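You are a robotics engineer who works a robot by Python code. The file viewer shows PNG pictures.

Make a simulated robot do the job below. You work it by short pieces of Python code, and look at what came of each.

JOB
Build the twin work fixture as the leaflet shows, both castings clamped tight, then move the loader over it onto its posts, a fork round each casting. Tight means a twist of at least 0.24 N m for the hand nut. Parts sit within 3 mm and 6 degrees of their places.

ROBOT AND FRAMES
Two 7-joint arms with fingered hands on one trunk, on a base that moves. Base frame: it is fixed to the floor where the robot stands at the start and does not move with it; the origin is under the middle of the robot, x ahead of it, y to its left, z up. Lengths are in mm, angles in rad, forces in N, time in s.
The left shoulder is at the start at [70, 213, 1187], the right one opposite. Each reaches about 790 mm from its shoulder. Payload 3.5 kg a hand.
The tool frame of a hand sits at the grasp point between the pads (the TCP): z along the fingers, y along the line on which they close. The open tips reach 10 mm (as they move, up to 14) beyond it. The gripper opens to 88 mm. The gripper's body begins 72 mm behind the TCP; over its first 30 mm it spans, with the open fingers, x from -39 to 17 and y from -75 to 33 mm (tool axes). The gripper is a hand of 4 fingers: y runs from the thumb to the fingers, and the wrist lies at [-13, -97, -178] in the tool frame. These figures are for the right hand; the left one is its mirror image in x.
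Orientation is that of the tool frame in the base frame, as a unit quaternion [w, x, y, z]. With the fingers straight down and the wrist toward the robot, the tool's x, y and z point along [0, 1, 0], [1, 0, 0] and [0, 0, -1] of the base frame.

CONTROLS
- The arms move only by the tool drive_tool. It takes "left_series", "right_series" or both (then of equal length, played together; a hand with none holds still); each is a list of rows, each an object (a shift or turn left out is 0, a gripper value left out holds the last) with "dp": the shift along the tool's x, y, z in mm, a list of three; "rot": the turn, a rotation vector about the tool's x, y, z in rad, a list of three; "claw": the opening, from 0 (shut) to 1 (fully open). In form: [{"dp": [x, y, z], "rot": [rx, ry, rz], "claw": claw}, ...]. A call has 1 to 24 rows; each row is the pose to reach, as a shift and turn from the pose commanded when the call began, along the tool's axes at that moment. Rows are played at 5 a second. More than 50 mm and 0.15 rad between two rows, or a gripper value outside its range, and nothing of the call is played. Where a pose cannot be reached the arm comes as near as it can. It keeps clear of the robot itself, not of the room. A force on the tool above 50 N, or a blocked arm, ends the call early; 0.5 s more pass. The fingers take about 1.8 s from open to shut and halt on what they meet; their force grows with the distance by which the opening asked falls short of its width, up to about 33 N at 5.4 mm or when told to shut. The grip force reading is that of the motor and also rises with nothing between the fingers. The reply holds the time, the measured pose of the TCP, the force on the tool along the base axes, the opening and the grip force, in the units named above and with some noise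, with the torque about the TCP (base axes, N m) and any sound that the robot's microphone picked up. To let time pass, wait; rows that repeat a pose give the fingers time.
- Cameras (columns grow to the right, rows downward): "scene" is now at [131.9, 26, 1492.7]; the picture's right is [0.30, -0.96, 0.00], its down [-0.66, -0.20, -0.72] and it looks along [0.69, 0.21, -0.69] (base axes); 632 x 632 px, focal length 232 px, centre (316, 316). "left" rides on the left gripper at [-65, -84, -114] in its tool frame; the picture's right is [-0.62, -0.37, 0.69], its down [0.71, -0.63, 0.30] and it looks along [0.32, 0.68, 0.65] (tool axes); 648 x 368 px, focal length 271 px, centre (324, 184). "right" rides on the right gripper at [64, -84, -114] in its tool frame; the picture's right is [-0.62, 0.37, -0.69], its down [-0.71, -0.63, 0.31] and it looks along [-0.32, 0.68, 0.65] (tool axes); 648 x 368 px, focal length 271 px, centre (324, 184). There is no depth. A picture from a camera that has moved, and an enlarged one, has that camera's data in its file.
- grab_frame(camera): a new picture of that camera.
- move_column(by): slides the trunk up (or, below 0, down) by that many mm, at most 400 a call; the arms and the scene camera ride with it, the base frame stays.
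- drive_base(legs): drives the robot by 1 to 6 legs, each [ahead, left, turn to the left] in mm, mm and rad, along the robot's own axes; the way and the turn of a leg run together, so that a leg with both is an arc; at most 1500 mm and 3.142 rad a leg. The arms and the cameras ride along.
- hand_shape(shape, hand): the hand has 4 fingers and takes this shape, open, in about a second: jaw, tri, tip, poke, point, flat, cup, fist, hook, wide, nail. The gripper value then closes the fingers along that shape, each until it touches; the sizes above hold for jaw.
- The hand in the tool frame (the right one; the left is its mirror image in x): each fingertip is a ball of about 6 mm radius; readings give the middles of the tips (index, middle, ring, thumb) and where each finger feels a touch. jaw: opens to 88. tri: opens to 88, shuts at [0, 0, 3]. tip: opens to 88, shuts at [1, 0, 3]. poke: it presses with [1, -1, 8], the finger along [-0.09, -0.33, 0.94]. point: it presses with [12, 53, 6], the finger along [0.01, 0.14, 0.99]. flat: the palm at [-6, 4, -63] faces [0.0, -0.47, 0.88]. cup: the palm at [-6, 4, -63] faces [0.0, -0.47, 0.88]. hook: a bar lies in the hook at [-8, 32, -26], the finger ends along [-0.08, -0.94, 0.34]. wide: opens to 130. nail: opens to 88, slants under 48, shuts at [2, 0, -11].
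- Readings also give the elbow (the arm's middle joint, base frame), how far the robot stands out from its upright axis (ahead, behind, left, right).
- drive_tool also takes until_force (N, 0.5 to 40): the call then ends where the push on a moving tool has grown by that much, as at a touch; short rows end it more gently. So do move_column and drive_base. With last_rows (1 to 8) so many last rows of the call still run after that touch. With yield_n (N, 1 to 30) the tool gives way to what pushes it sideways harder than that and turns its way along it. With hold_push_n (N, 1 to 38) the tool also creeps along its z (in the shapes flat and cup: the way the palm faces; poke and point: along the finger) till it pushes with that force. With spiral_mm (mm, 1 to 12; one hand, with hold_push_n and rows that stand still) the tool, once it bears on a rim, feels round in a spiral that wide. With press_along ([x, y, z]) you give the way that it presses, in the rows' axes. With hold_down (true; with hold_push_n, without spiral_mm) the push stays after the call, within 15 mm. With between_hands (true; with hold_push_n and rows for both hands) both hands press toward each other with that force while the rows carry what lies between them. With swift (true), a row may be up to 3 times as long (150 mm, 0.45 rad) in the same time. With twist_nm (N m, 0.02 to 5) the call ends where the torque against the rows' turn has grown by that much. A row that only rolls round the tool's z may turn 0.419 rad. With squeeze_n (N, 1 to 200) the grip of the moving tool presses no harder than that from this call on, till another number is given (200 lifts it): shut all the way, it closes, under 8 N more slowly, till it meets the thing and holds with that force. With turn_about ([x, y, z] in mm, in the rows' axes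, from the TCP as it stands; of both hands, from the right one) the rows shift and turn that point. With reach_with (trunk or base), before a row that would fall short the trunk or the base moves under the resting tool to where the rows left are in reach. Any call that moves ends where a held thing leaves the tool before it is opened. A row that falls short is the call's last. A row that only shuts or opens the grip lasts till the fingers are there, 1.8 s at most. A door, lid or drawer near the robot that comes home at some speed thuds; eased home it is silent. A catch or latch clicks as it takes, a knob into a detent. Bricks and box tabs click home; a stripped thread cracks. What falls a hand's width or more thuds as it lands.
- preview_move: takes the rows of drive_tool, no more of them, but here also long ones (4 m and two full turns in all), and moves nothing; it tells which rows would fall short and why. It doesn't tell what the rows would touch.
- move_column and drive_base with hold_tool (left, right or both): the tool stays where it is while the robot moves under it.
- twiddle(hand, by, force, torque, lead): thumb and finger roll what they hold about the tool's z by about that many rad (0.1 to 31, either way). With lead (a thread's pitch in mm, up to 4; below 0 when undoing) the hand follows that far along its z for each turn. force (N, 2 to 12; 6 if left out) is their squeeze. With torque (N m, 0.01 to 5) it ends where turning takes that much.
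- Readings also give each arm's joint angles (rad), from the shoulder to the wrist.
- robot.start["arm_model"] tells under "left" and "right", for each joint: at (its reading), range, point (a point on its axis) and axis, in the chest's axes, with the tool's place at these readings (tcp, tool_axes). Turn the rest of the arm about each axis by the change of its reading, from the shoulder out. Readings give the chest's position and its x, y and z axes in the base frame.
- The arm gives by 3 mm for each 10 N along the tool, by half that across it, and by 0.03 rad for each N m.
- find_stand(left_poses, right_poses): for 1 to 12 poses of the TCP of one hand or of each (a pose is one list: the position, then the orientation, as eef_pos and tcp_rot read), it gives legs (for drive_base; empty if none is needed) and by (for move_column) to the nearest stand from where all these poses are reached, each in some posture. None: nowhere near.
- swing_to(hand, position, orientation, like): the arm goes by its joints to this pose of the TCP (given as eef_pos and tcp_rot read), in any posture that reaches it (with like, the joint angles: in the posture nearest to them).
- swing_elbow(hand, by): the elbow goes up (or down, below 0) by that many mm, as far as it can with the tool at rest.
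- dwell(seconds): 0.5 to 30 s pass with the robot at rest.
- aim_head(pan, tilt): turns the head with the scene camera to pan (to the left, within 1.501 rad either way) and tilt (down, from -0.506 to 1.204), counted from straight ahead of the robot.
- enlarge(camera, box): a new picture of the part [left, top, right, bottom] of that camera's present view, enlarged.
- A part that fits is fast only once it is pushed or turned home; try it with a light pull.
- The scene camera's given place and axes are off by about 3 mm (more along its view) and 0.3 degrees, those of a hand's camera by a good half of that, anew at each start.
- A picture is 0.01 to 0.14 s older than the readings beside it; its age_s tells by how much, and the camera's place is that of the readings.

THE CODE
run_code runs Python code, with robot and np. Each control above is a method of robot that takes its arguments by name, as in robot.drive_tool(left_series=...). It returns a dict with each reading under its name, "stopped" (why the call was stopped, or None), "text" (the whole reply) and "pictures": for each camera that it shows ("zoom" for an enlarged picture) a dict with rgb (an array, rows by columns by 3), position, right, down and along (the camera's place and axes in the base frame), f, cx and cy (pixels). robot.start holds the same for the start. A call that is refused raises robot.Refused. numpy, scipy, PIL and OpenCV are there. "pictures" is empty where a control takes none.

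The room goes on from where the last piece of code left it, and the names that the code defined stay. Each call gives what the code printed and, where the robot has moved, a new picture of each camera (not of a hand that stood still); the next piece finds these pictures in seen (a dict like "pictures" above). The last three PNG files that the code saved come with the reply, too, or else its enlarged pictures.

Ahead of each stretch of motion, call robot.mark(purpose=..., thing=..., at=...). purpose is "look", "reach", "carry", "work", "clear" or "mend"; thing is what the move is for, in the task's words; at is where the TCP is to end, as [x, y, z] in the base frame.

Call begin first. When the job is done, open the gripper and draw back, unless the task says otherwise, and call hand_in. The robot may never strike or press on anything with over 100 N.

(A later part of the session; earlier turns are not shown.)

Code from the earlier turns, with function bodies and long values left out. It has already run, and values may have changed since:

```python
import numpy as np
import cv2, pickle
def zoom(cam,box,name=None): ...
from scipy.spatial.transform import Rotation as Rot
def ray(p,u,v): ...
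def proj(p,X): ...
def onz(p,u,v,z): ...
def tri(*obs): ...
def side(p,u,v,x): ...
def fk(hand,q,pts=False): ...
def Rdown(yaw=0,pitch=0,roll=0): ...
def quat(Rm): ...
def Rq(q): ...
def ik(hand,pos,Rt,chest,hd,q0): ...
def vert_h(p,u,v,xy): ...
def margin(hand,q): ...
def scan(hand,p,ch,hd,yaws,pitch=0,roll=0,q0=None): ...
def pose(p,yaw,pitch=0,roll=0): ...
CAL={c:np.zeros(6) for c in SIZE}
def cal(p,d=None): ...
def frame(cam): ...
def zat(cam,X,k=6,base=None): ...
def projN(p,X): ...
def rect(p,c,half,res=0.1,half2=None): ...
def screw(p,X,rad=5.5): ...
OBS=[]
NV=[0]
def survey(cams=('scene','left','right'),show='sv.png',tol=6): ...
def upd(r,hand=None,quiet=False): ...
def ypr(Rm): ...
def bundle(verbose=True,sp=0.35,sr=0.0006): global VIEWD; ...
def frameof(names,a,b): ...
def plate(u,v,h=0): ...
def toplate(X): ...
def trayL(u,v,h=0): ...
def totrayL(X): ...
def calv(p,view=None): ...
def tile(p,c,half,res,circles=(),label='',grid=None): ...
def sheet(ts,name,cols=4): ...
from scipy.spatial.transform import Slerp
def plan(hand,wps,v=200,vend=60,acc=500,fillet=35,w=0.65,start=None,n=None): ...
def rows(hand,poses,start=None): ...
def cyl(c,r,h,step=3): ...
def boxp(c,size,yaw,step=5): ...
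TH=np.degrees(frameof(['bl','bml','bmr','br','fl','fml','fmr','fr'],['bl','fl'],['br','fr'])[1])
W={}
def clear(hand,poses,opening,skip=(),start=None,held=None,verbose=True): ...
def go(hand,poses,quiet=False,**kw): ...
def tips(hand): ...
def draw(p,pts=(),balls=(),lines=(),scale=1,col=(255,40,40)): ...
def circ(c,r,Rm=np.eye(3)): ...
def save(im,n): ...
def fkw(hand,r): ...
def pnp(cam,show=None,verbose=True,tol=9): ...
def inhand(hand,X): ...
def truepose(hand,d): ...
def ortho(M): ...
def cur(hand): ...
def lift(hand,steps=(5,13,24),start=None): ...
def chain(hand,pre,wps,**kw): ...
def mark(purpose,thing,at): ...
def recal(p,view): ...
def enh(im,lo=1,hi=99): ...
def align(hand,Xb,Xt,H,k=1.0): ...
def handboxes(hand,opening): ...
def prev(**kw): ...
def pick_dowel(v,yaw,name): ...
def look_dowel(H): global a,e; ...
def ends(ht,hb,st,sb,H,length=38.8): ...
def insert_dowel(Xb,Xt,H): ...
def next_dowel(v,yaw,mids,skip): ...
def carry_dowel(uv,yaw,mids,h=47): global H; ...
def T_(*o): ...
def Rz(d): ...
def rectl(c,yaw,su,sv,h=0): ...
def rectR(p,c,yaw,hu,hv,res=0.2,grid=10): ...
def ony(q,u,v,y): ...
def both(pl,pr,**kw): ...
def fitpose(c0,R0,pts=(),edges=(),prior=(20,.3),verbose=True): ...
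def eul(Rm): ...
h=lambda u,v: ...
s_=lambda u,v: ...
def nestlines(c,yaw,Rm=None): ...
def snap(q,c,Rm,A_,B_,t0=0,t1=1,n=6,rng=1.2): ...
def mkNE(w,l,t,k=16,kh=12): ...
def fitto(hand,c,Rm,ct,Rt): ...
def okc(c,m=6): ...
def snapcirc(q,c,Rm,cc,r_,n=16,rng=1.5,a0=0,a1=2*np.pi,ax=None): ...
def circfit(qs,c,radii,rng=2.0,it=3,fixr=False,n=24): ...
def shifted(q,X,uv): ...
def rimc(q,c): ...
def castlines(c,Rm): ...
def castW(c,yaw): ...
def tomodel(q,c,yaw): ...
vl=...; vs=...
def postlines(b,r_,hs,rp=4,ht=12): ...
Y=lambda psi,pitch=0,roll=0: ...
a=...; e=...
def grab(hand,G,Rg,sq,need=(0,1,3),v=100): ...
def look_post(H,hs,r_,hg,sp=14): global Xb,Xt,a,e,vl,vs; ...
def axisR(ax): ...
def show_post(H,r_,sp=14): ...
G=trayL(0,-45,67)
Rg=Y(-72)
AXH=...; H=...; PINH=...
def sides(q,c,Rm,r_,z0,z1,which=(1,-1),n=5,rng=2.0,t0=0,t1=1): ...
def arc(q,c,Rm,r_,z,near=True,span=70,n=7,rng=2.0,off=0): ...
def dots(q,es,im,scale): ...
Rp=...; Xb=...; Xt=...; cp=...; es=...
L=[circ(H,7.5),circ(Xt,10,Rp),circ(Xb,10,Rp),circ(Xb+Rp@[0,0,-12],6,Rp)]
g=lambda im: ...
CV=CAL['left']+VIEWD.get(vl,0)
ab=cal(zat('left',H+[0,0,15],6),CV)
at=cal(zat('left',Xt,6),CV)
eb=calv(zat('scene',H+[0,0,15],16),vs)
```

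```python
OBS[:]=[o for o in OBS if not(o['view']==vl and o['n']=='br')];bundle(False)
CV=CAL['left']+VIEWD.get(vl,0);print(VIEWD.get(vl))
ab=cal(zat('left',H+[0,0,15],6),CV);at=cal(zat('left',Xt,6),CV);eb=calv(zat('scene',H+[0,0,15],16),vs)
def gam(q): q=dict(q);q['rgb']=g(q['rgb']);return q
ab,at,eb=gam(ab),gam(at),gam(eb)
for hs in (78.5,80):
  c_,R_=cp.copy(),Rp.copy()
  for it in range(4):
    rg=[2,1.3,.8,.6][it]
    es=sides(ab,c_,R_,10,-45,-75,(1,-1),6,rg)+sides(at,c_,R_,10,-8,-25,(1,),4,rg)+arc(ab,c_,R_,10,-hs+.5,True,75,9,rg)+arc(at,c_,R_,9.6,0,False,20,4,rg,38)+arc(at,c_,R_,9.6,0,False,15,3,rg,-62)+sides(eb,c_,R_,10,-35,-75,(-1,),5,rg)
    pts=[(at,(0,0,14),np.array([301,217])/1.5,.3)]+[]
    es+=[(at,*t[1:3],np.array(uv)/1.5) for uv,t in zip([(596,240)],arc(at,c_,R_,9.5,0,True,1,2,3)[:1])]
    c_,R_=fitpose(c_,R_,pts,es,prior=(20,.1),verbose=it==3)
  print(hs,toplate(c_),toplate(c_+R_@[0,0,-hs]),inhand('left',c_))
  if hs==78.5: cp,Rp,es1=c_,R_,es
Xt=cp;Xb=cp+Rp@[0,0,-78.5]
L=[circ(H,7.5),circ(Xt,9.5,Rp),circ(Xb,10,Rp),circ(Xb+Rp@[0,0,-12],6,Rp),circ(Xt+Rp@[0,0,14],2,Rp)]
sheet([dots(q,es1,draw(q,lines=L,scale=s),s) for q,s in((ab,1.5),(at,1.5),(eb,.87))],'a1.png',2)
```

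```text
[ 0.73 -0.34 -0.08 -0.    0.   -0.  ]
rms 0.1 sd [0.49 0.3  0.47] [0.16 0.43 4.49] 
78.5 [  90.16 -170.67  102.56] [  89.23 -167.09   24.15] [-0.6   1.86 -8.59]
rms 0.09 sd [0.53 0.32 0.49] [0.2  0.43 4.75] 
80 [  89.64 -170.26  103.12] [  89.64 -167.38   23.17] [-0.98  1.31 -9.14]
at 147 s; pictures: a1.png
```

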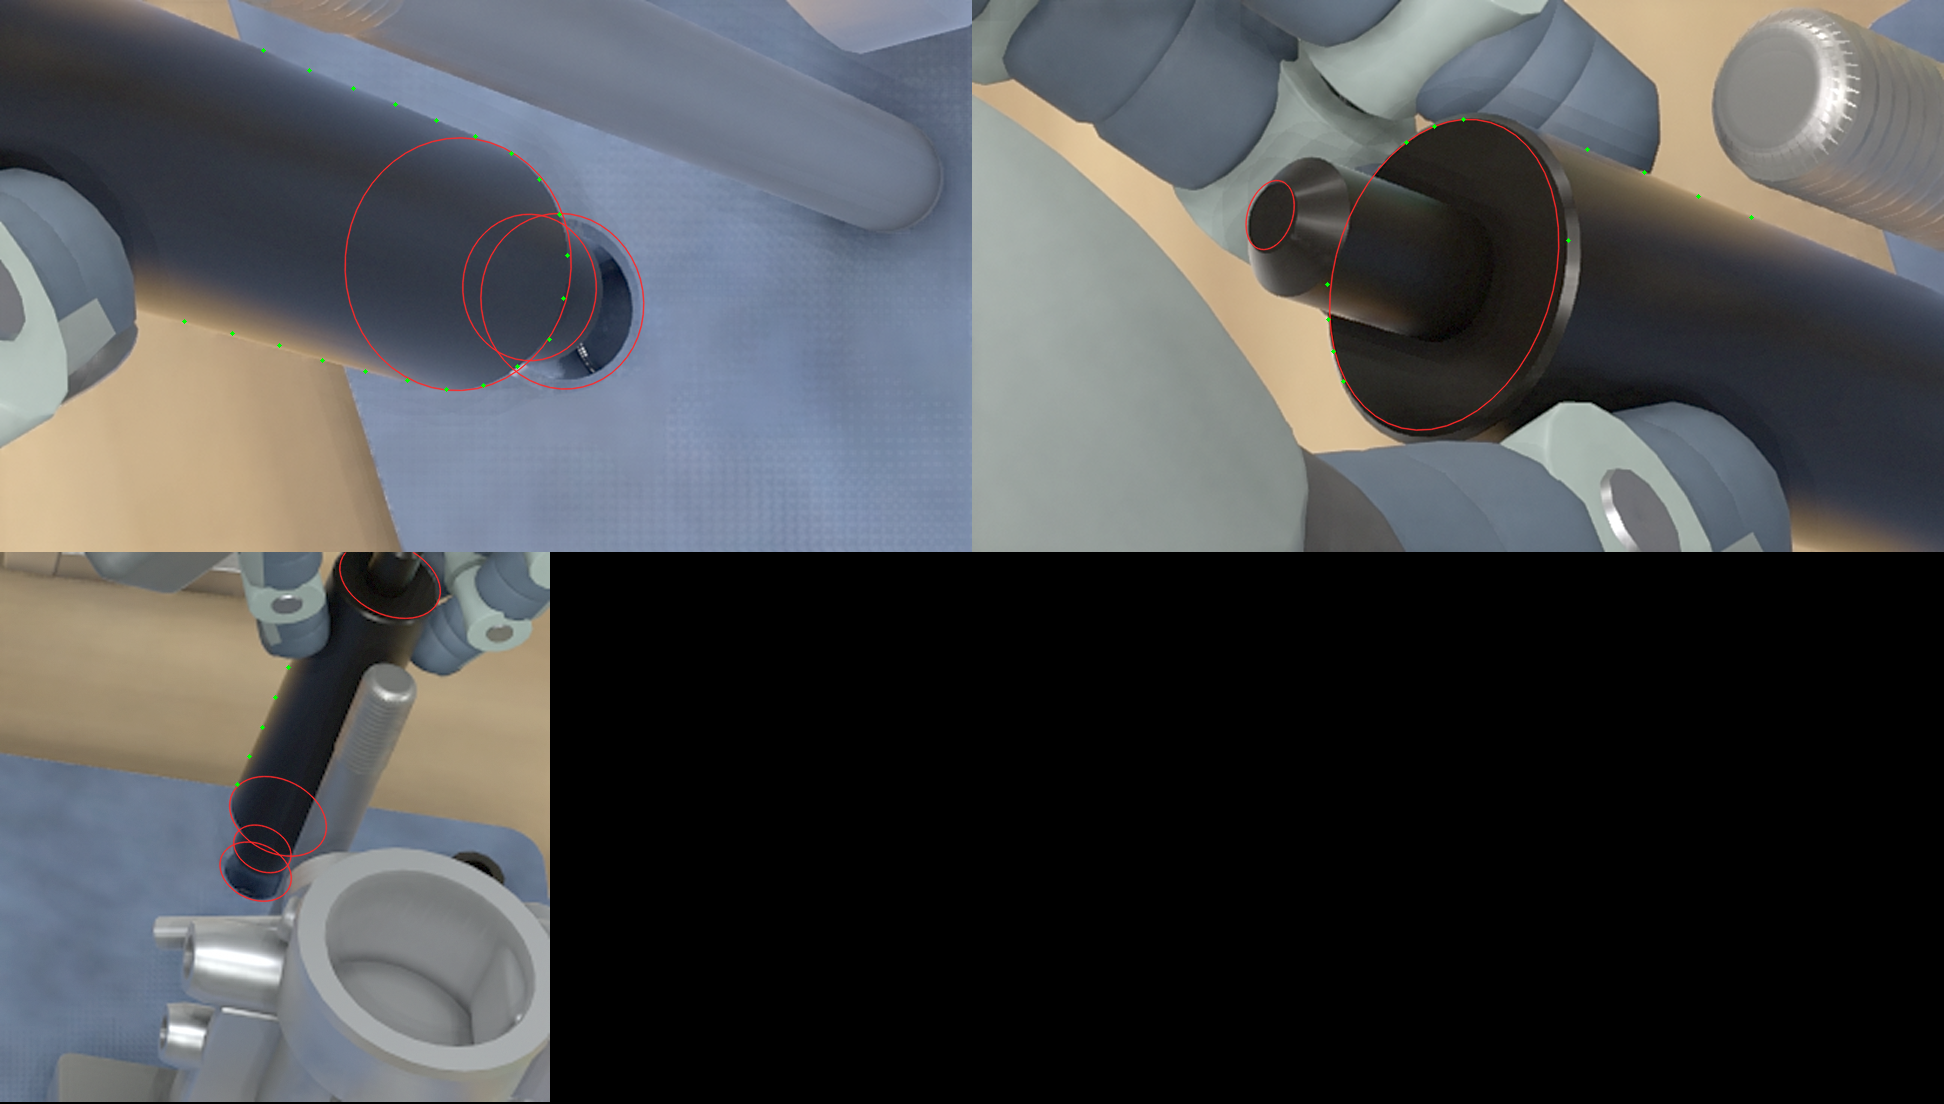

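```python
Xb=plate(90.2,-167.6,23.3);Xt=plate(89.7,-170.2,102.8)
p1,R1=align('left',Xb,Xt,H,1.0);print(toplate(p1),ypr(R1))
ps=[(p1+[0,0,h_],R1,None) for h_ in (20,17,14,11,7,3,0,-3)]
mark('work','black post',p1);r=go('left',ps,until_force=6);print(cur('left')[0]-p1,r['left_fingertips'])
a=gam(cal(zat('left',H+[0,0,35],3)));e=gam(calv(zat('scene',H+[0,0,45],10),vs));l,pp_=postlines(H,10,78.5,4,14)
sheet([draw(a,lines=l,pts=pp_,scale=1.5),draw(e,lines=l,pts=pp_,scale=1)],'a1.png',2)
```

```text
[  92.25 -166.69   70.69] [-65.73   1.31  -0.78]
left pos [841.7  23.5 970.6] ypr [-65.76   1.52  -0.56] F [1.3, -0.8, 1.2] M [-0.02, -0.02, 0.03] w 11.1 gf 10.3
{'left_touch': [[-5.9, 8.3, 3.4], [5.5, 7.4, 5.1], None, [-1.5, -8.4, 1.5]], "left joints allow a turn about the tool's z of": [0.873, -1.571]}
[-0.37  1.2  -2.67] [[-8.2, 11.6, 4.1], [7.1, 10.3, 3.3], [20.3, -3.3, -55.2], [0.4, -12.7, 2.3]]
at 149 s; pictures: scene, left, a1.png
```

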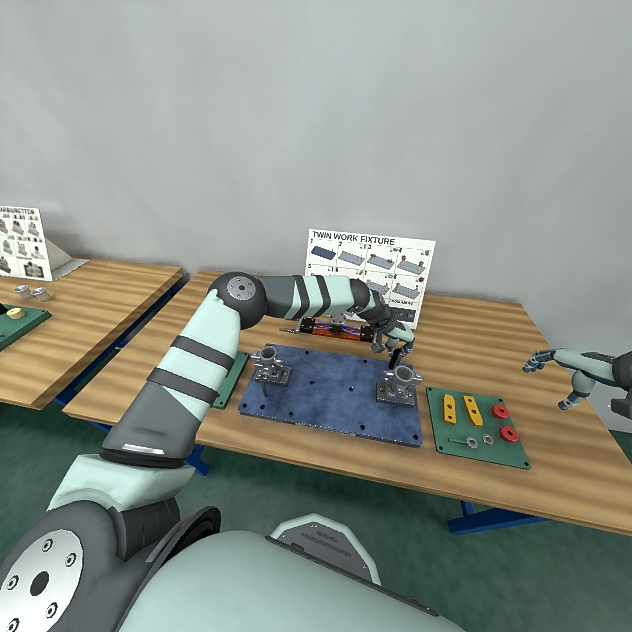

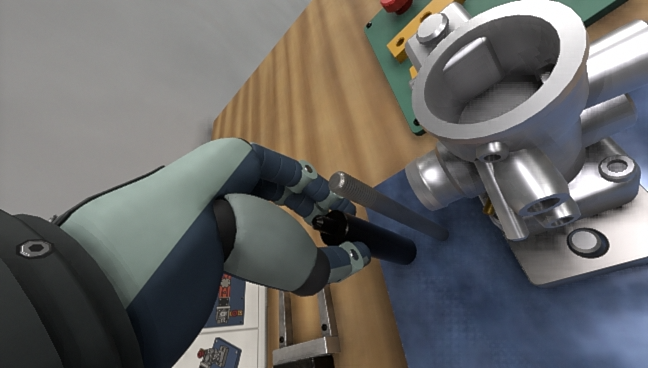

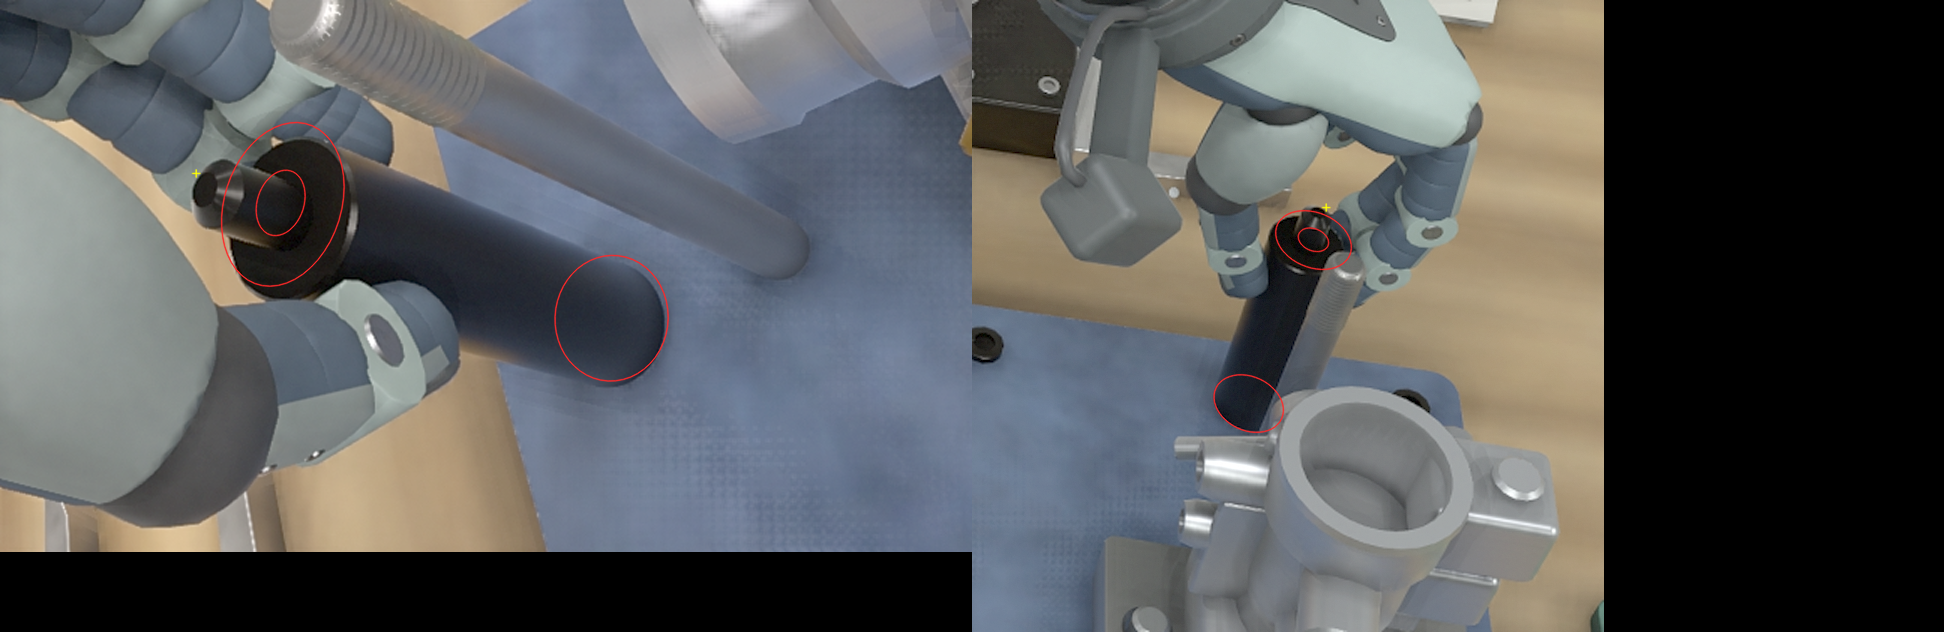

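```python
def postW(b,r_,h_,rp): return np.vstack([cyl(b,r_,h_),cyl(b+[0,0,h_],rp,14)])
W['hR']=postW(plate(92,-168),10,78.5,4)
p,Rm=cur('left');Rg=Y(-80,0,20);lat=Y(-80)[:,0];G=trayL(0,45,70)-1.0*lat
b_=Rz(TH)@[1,-1.2,0]
pre=[(p+b_+[0,0,1],Rm,None),(p+b_+[0,0,1],Rm,0.38),(p+b_+[0,0,14],Rm,0.38),(p+2*b_+[0,0,38],Rm,0.4)]
ps=chain('left',pre,[(p+[2,8,80],Rm),(plate(40,120,168),Y(-76,0,8),0.44),(G+[-3,-35,85],Rg),(G+[0,0,40],Rg)],fillet=45,v=235)
c_=clear('left',ps,36,skip=['hR']);print(len(ps))
st=ps[-1][:2];clear('left',plan('left',[(G,None)],start=st),38,start=st,skip=['b1'])
RH=Y(-92,0,20)
ok=prev(left=[(G+[0,0,90],Rg,None),(G,Rg,None),(G+[0,0,60],Rg,None),(plate(-110,215,130),RH,None),(plate(-93,168,100),RH,None),(plate(-93,168,68),RH,None)])
if ok and okc(c_,3) and prev(left=ps):
    mark('reach','black post',G);r=go('left',ps);print(cur('left')[0]-G)
    a=gam(cal(zat('left',G,3)));e=gam(calv(zat('scene',H+[0,0,45],10),vs))
    l,pp_=postlines(trayL(0,45),10,78.5,4,14);l2,pp2=postlines(H,10,78.5,4,14)
    sheet([draw(a,lines=l,pts=pp_,scale=1.5),draw(e,lines=l2,pts=pp2,scale=1)],'a1.png',2)
```

```text
clearance (mm,row,box) {'studR': (5.0, 1, 1), 'b1': (6.1, 21, 0), 'castR': (22.5, 1, 1)}
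21
clearance (mm,row,box) {}
preview: every row is in reach
preview: every row is in reach
left pos [ 661.   577.5 1009.8] ypr [-73.15  -0.18  20.06] F [0.2, -0.3, -0.3] M [0.0, 0.0, 0.0] w 36.7 gf 0.1
{"left joints allow a turn about the tool's z of": [0.0, -1.92]}
[-2.09 -3.28 40.29]
at 156 s; pictures: scene, left, a1.png
```

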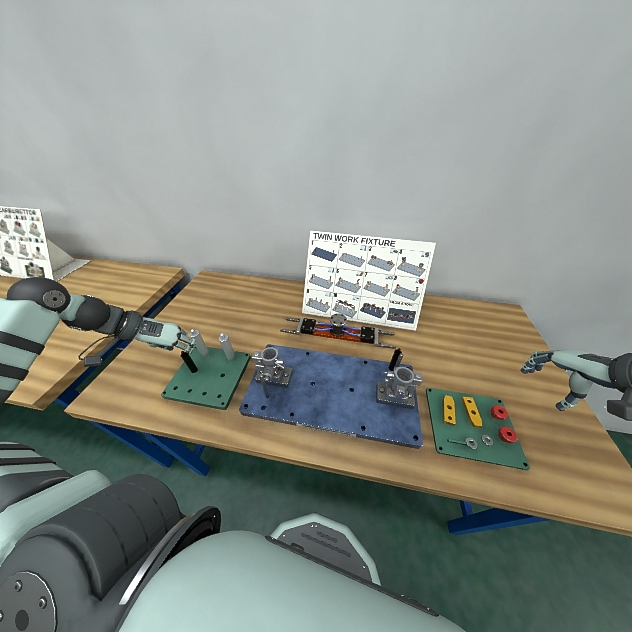

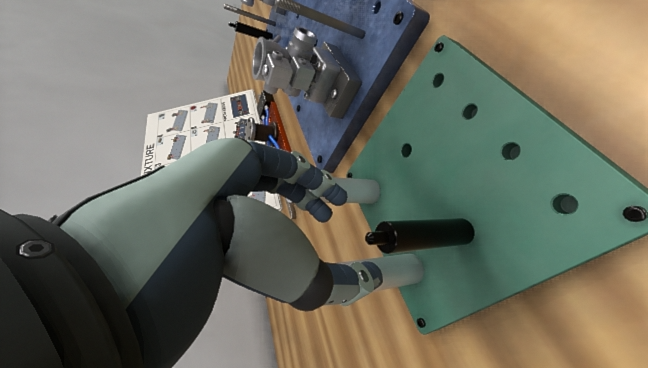

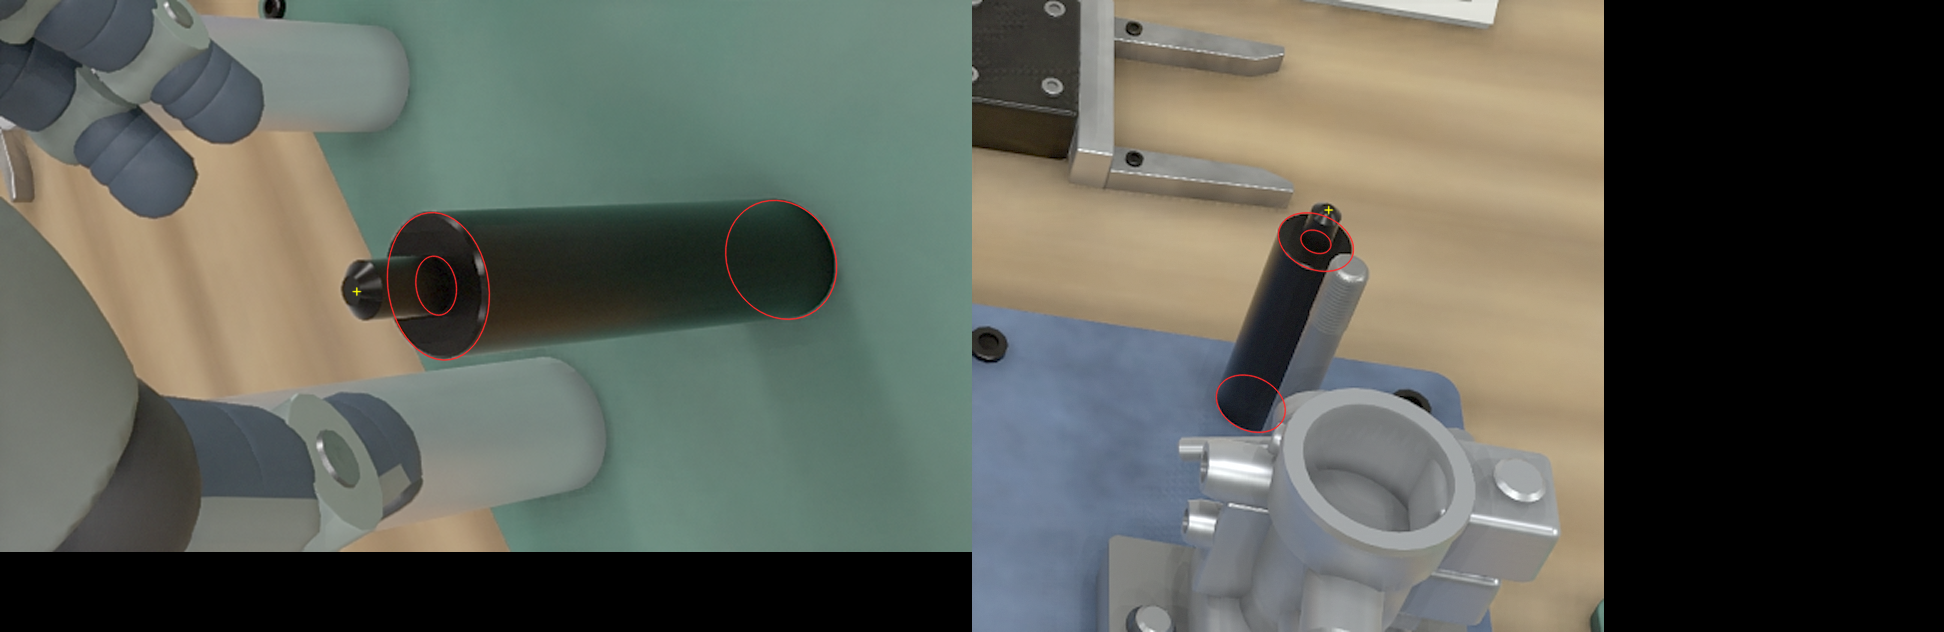

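```python
G=trayL(0,45,68.5)-1.0*lat
if grab('left',G,Rg,10):
    W.pop('b1');p,Rm=cur('left');PINH=inhand('left',trayL(0,45,78.5));AXH=Rm.T@[0,0,1];print(PINH)
    H=plate(-92,168);X=plate(-96,168,69+14+15)
    ps=chain('left',lift('left',(5,13,26)),[(p+[0,0,55],Rm),(plate(-108,250,125),RH),(X+[-6,5,14],RH),(X,RH)],fillet=30,v=190)
    c_=clear('left',ps,20);print(len(ps))
    if okc(c_,-3) and len(ps)<25 and prev(left=ps):
        mark('carry','black post',plate(-93,168,69));r=go('left',ps);print(r['left_fingertips']);look_post(H,78.5,10,67)
        print([o['n'] for o in OBS if o['view']==vl])
```

```text
left pos [661.9 582.5 966.6] ypr [-73.17  -0.08  19.93] F [-0.3, 0.0, -0.6] M [0.0, 0.01, -0.01] w 10.2 gf 7.1
{'left_mean force': [0.1, -0.33, 0.65], 'left_touch': [[-7.3, 8.1, 5.1], [4.3, 8.4, 2.9], None, [0.4, -11.3, 3.5]], 'right_mean force': [0.16, -0.11, -0.04], "left joints allow a turn about the tool's z of": [0.0, -1.92]}
[[-7.8, 10.9, 4.2], [7.2, 10.9, 3.5], [20.4, -6.6, -48.6], [-0.9, -15.0, 3.5]] [ 0.14  0.28 -1.02]
[  4.46   0.22 -10.11]
clearance (mm,row,box) {'studL': (12.8, 13, 0)}
13
preview: every row is in reach
left pos [616.3 333.8 999.2] ypr [-85.34   0.03  20.53] F [-0.3, 0.3, -1.7] M [-0.04, -0.02, 0.02] w 9.8 gf 9.9
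{'left_touch': [[-6.6, 8.9, 4.5], [4.3, 7.3, 1.7], None, [-0.2, -10.4, 2.9]], "left joints allow a turn about the tool's z of": [1.047, 0.0]}
[[-9.4, 11.9, 3.7], [8.3, 9.2, 3.0], [21.2, -4.1, -54.4], [-0.5, -14.5, 2.9]]
tcp [-94.17 169.73  96.04] view [ 0.55 -0.35  0.03  0.    0.    0.  ]
['fml', 'fmr', 'fr', 'Rfl', 'Rbr', 'Rfr']
at 162 s; pictures: scene, left, a1.png, a2.png
```

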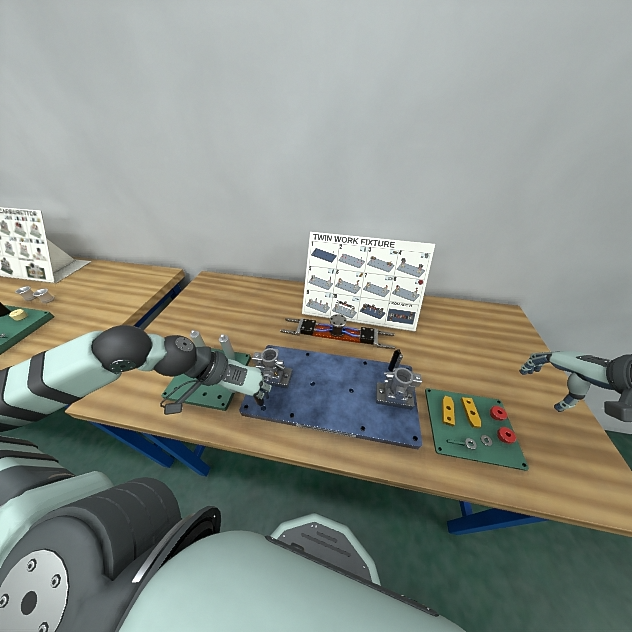

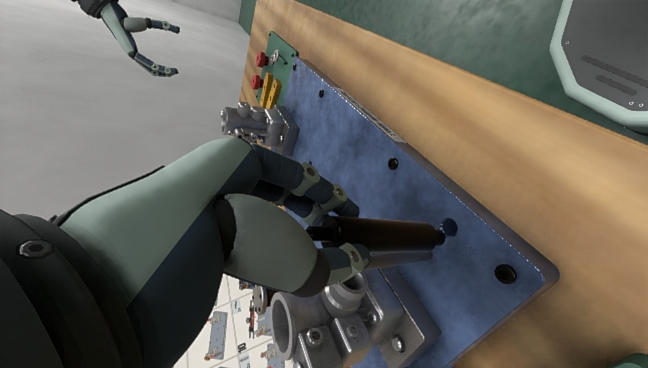

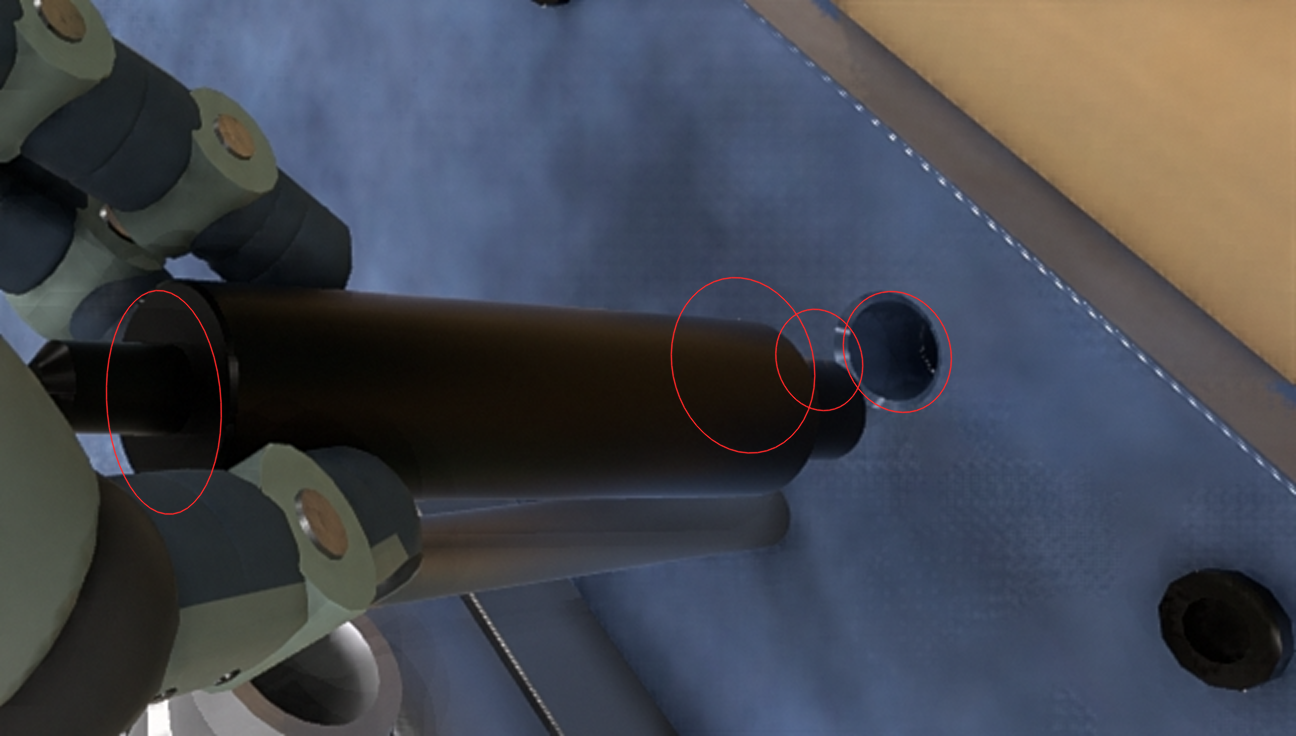

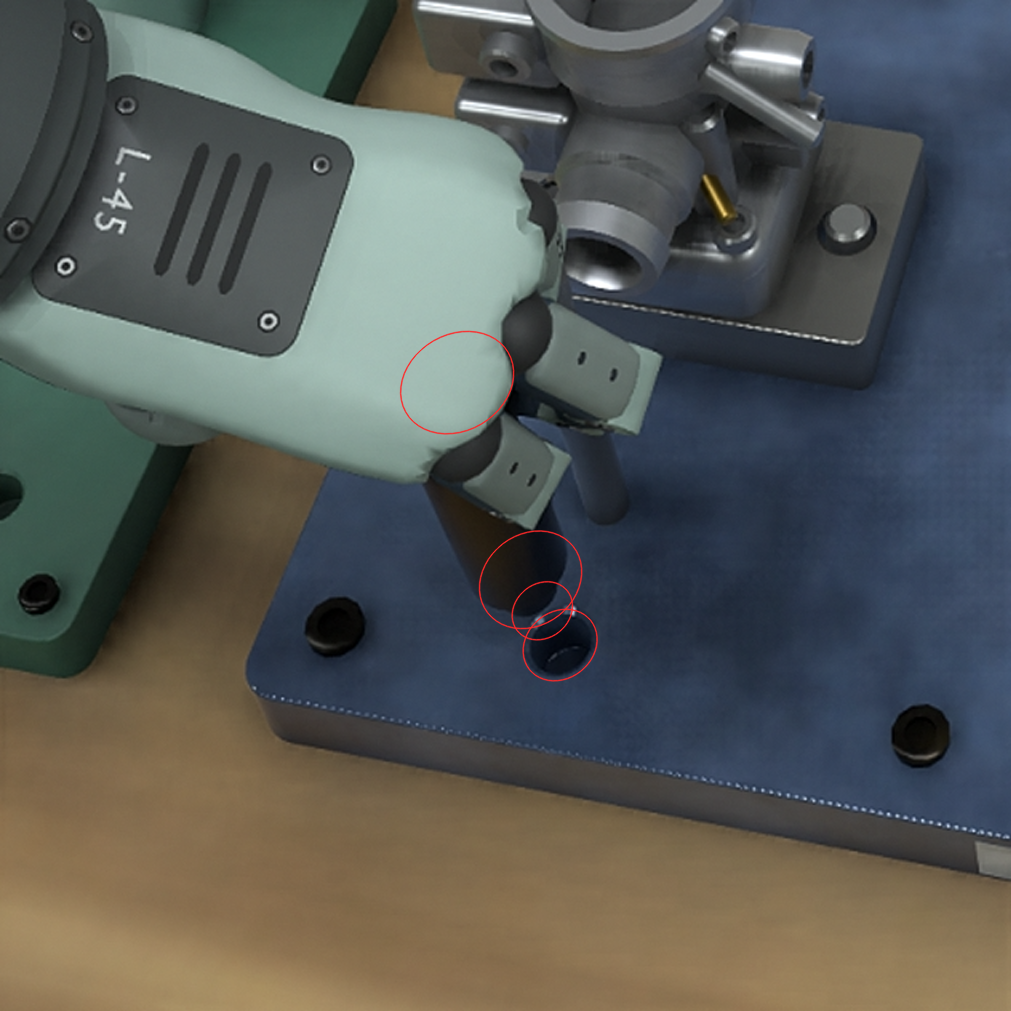

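```python
a=gam(shifted(a,H,h(889,349)));e=gam(e)
cp,Rp=fitpose(Xt,axisR((Xt-Xb)/78.5),[(a,(0,0,0),h(177,388)),(a,(0,0,-78.5),h(742,410)),(e,(0,0,-78.5),s_(516,565))],[],prior=(2,.1))
for it in range(3):
    rg=[1.5,1.0,.8][it]
    es=sides(a,cp,Rp,10,-25,-75,(1,),6,rg)+sides(a,cp,Rp,10,-35,-75,(-1,),6,rg)+arc(a,cp,Rp,10,-78,True,70,7,rg)+sides(e,cp,Rp,10,-55,-76,(-1,),5,rg)+sides(e,cp,Rp,10,-70,-77,(1,),3,rg)+arc(e,cp,Rp,10,-78,True,70,7,rg)
    cp,Rp=fitpose(cp,Rp,[(a,(0,0,0),h(177,388),1)],es,prior=(3,.1));Xt=cp;Xb=cp+Rp@[0,0,-78.5];print(toplate(Xt),toplate(Xb),inhand('left',Xt))
L=[circ(H,7.5),circ(Xt,10,Rp),circ(Xb,10,Rp),circ(Xb+Rp@[0,0,-13],6,Rp)]
sheet([dots(a,es,draw(a,lines=L,scale=2),2)[200:560,0:1000],dots(e,es,draw(e,lines=L,scale=2),2)[530:890,480:830]],'a1.png',2)
```

```text
rms 0.33 sd [0.66 0.49 0.44] [0.5  0.46 5.72] res [-0.   0.   0.3 -0.3  0.  -0.7]
rms 0.26 sd [0.35 0.28 0.21] [0.36 0.31 2.01] 
[-95.96 170.85 106.19] [-89.38 173.26  28.  ] [  1.81  -1.02 -10.15]
rms 0.25 sd [0.35 0.28 0.21] [0.36 0.31 2.02] 
[-96.03 170.87 106.25] [-89.36 173.3   28.07] [  1.77  -1.04 -10.23]
rms 0.19 sd [0.36 0.28 0.21] [0.37 0.32 2.09] 
[-96.07 170.89 106.33] [-89.34 173.34  28.16] [  1.75  -1.05 -10.33]
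at 162 s; pictures: a1.png
```

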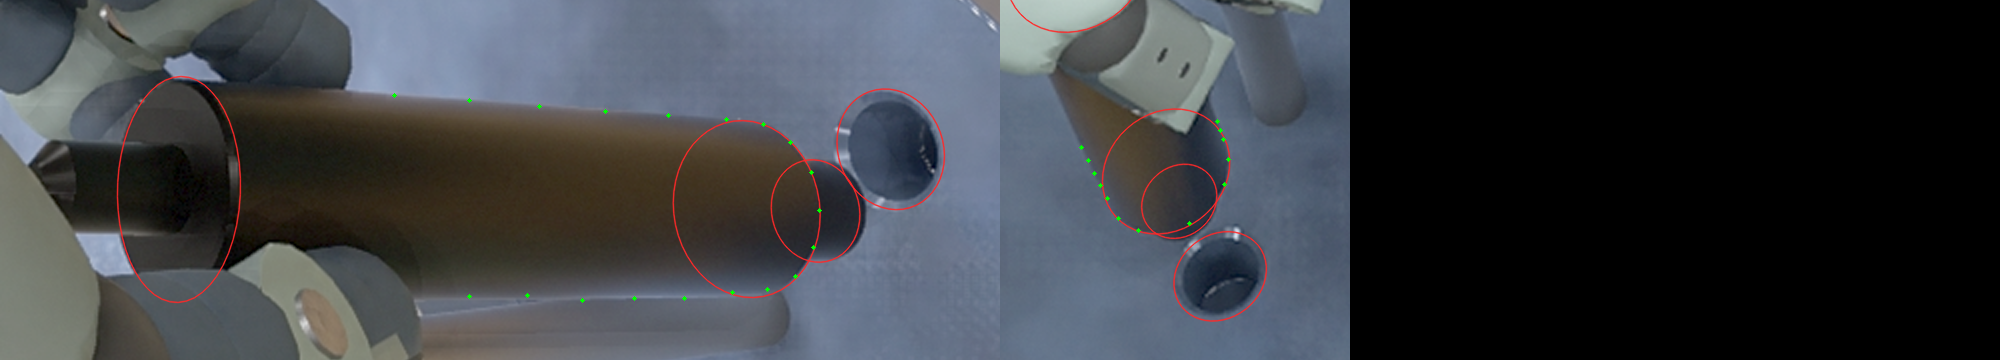

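```python
p1,R1=align('left',Xb,Xt,H,0.9);print(toplate(p1),ypr(R1))
p,Rm=cur('left');sl=Slerp([0,1],Rot.from_matrix([Rm,R1]))
ps=[(p+(p1+[0,0,22]-p)*t,sl([t])[0].as_matrix(),None) for t in (.6,1)]+[(p1+[0,0,h_],R1,None) for h_ in (18,15,12,8,4,0,-3)]
if prev(left=ps):
    mark('work','black post',p1);r=go('left',ps,until_force=6);print(cur('left')[0]-p1,r['left_fingertips'])
    a=gam(cal(zat('left',H+[0,0,35],2.6)));e=gam(calv(zat('scene',H+[0,0,45],10),vs));l,pp_=postlines(H,10,78.5,4,14)
    sheet([draw(a,lines=l,pts=pp_,scale=1.5),draw(e,lines=l,pts=pp_,scale=1)],'a1.png',2)
```

```text
[-91.55 166.51  66.43] [-85.25   1.92  15.99]
preview: every row is in reach
left pos [620.8 329.9 970. ] ypr [-85.28   1.83  16.15] F [0.8, 0.8, 4.2] M [0.03, -0.04, 0.03] w 10.4 gf 10.1
{'left_touch': [[-5.9, 8.0, 4.3], [4.5, 7.3, 1.9], None, [-0.4, -11.3, 2.7]], "left joints allow a turn about the tool's z of": [1.047, -0.349]}
[-1.37 -0.13 -0.36] [[-6.9, 10.4, 3.6], [8.3, 9.2, 3.0], [21.2, -4.1, -54.4], [-1.5, -14.5, 2.4]]
at 165 s; pictures: scene, left, a1.png
```

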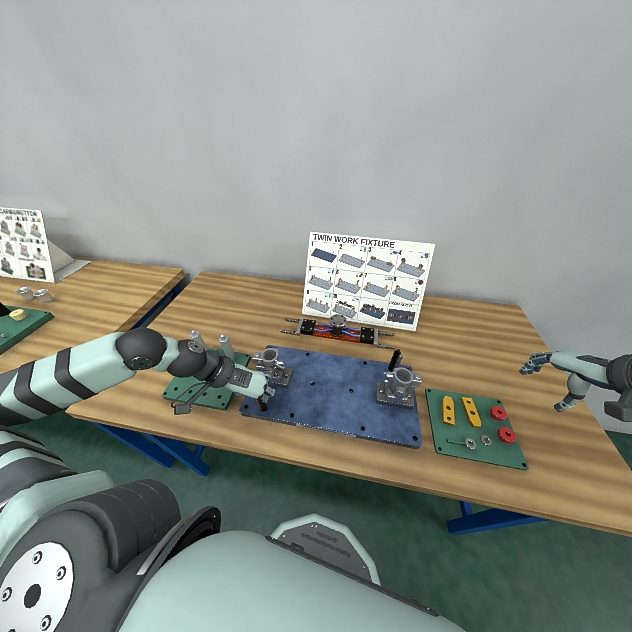

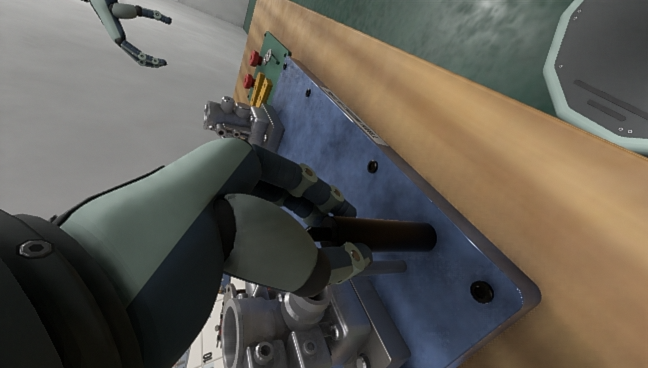

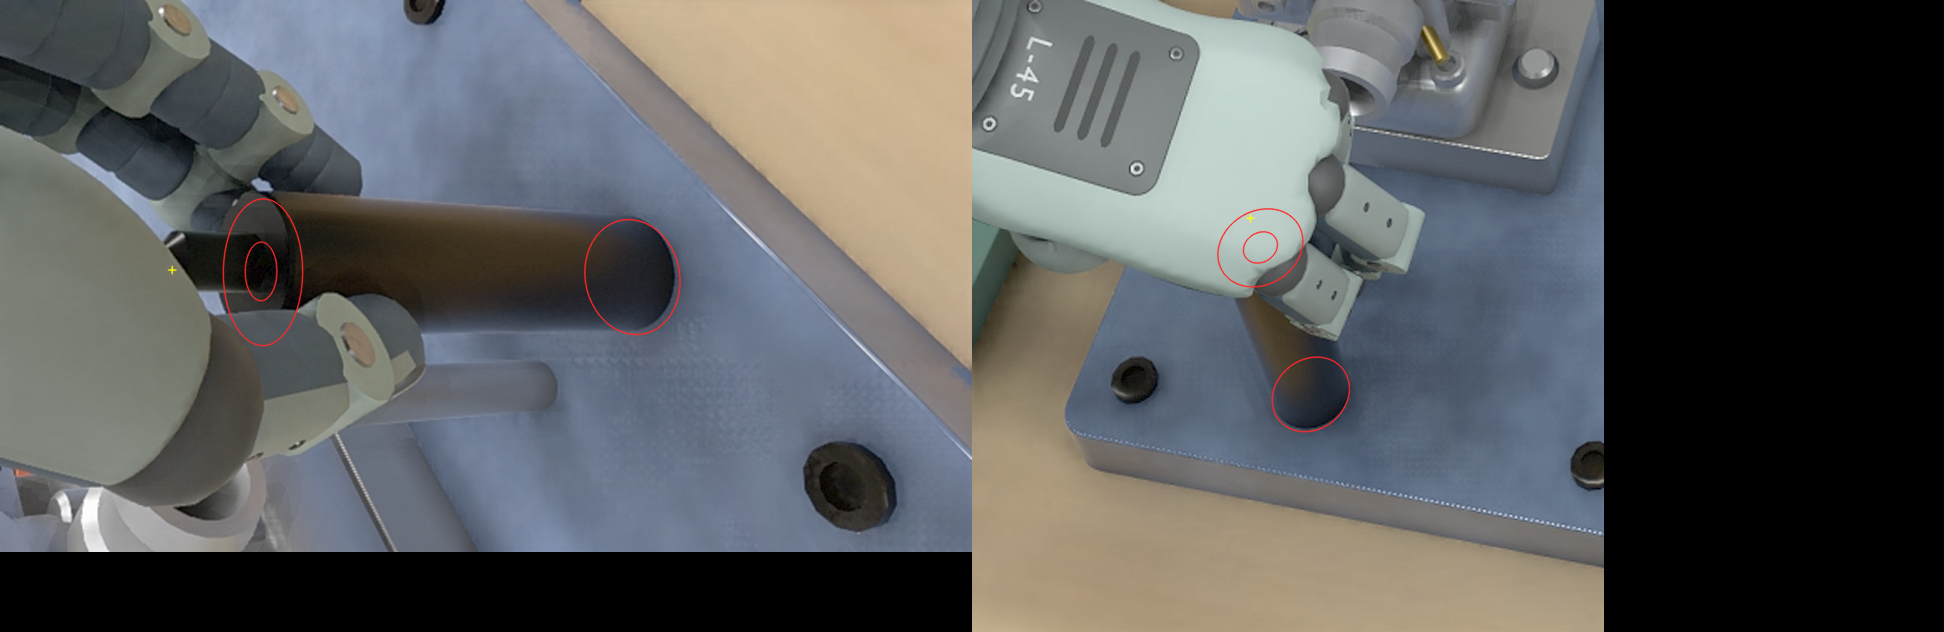

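```python
W['hL']=postW(plate(-92,168),10,78.5,4)
survey(cams=('right',),show='sv.png');vr=NV[0];bundle(False);print(VIEWD.get(vr))
def trayR(u,v,h=0):
    c,th=frameof(['Rfr','Rfl','Rbr','Rbl'],['Rfl','Rbl'],['Rfr','Rbr'])
    return c+np.array([u*np.cos(th)-v*np.sin(th),u*np.sin(th)+v*np.cos(th),h-1.2])
def totrayR(X): return Rz(-TH)@(np.array(X)-trayR(0,0))
RS=calv(zat('right',trayR(25,40,8),3.2),vr);RW=calv(zat('right',trayR(-35,-5,5),3.2),vr);RN=calv(zat('right',trayR(15,-58,15),3.2),vr)
SS=calv(zat('scene',trayR(0,0,8),6),vs)
sheet([draw(RS,scale=1.5),draw(RW,scale=1.5),draw(RN,scale=1.5)],'a1.png',2);save(draw(SS,scale=2),'a2.png')
```

```text
[ 0.18  0.06  0.1  -0.    0.    0.  ]
at 165 s; pictures: sv.png, a1.png, a2.png
```

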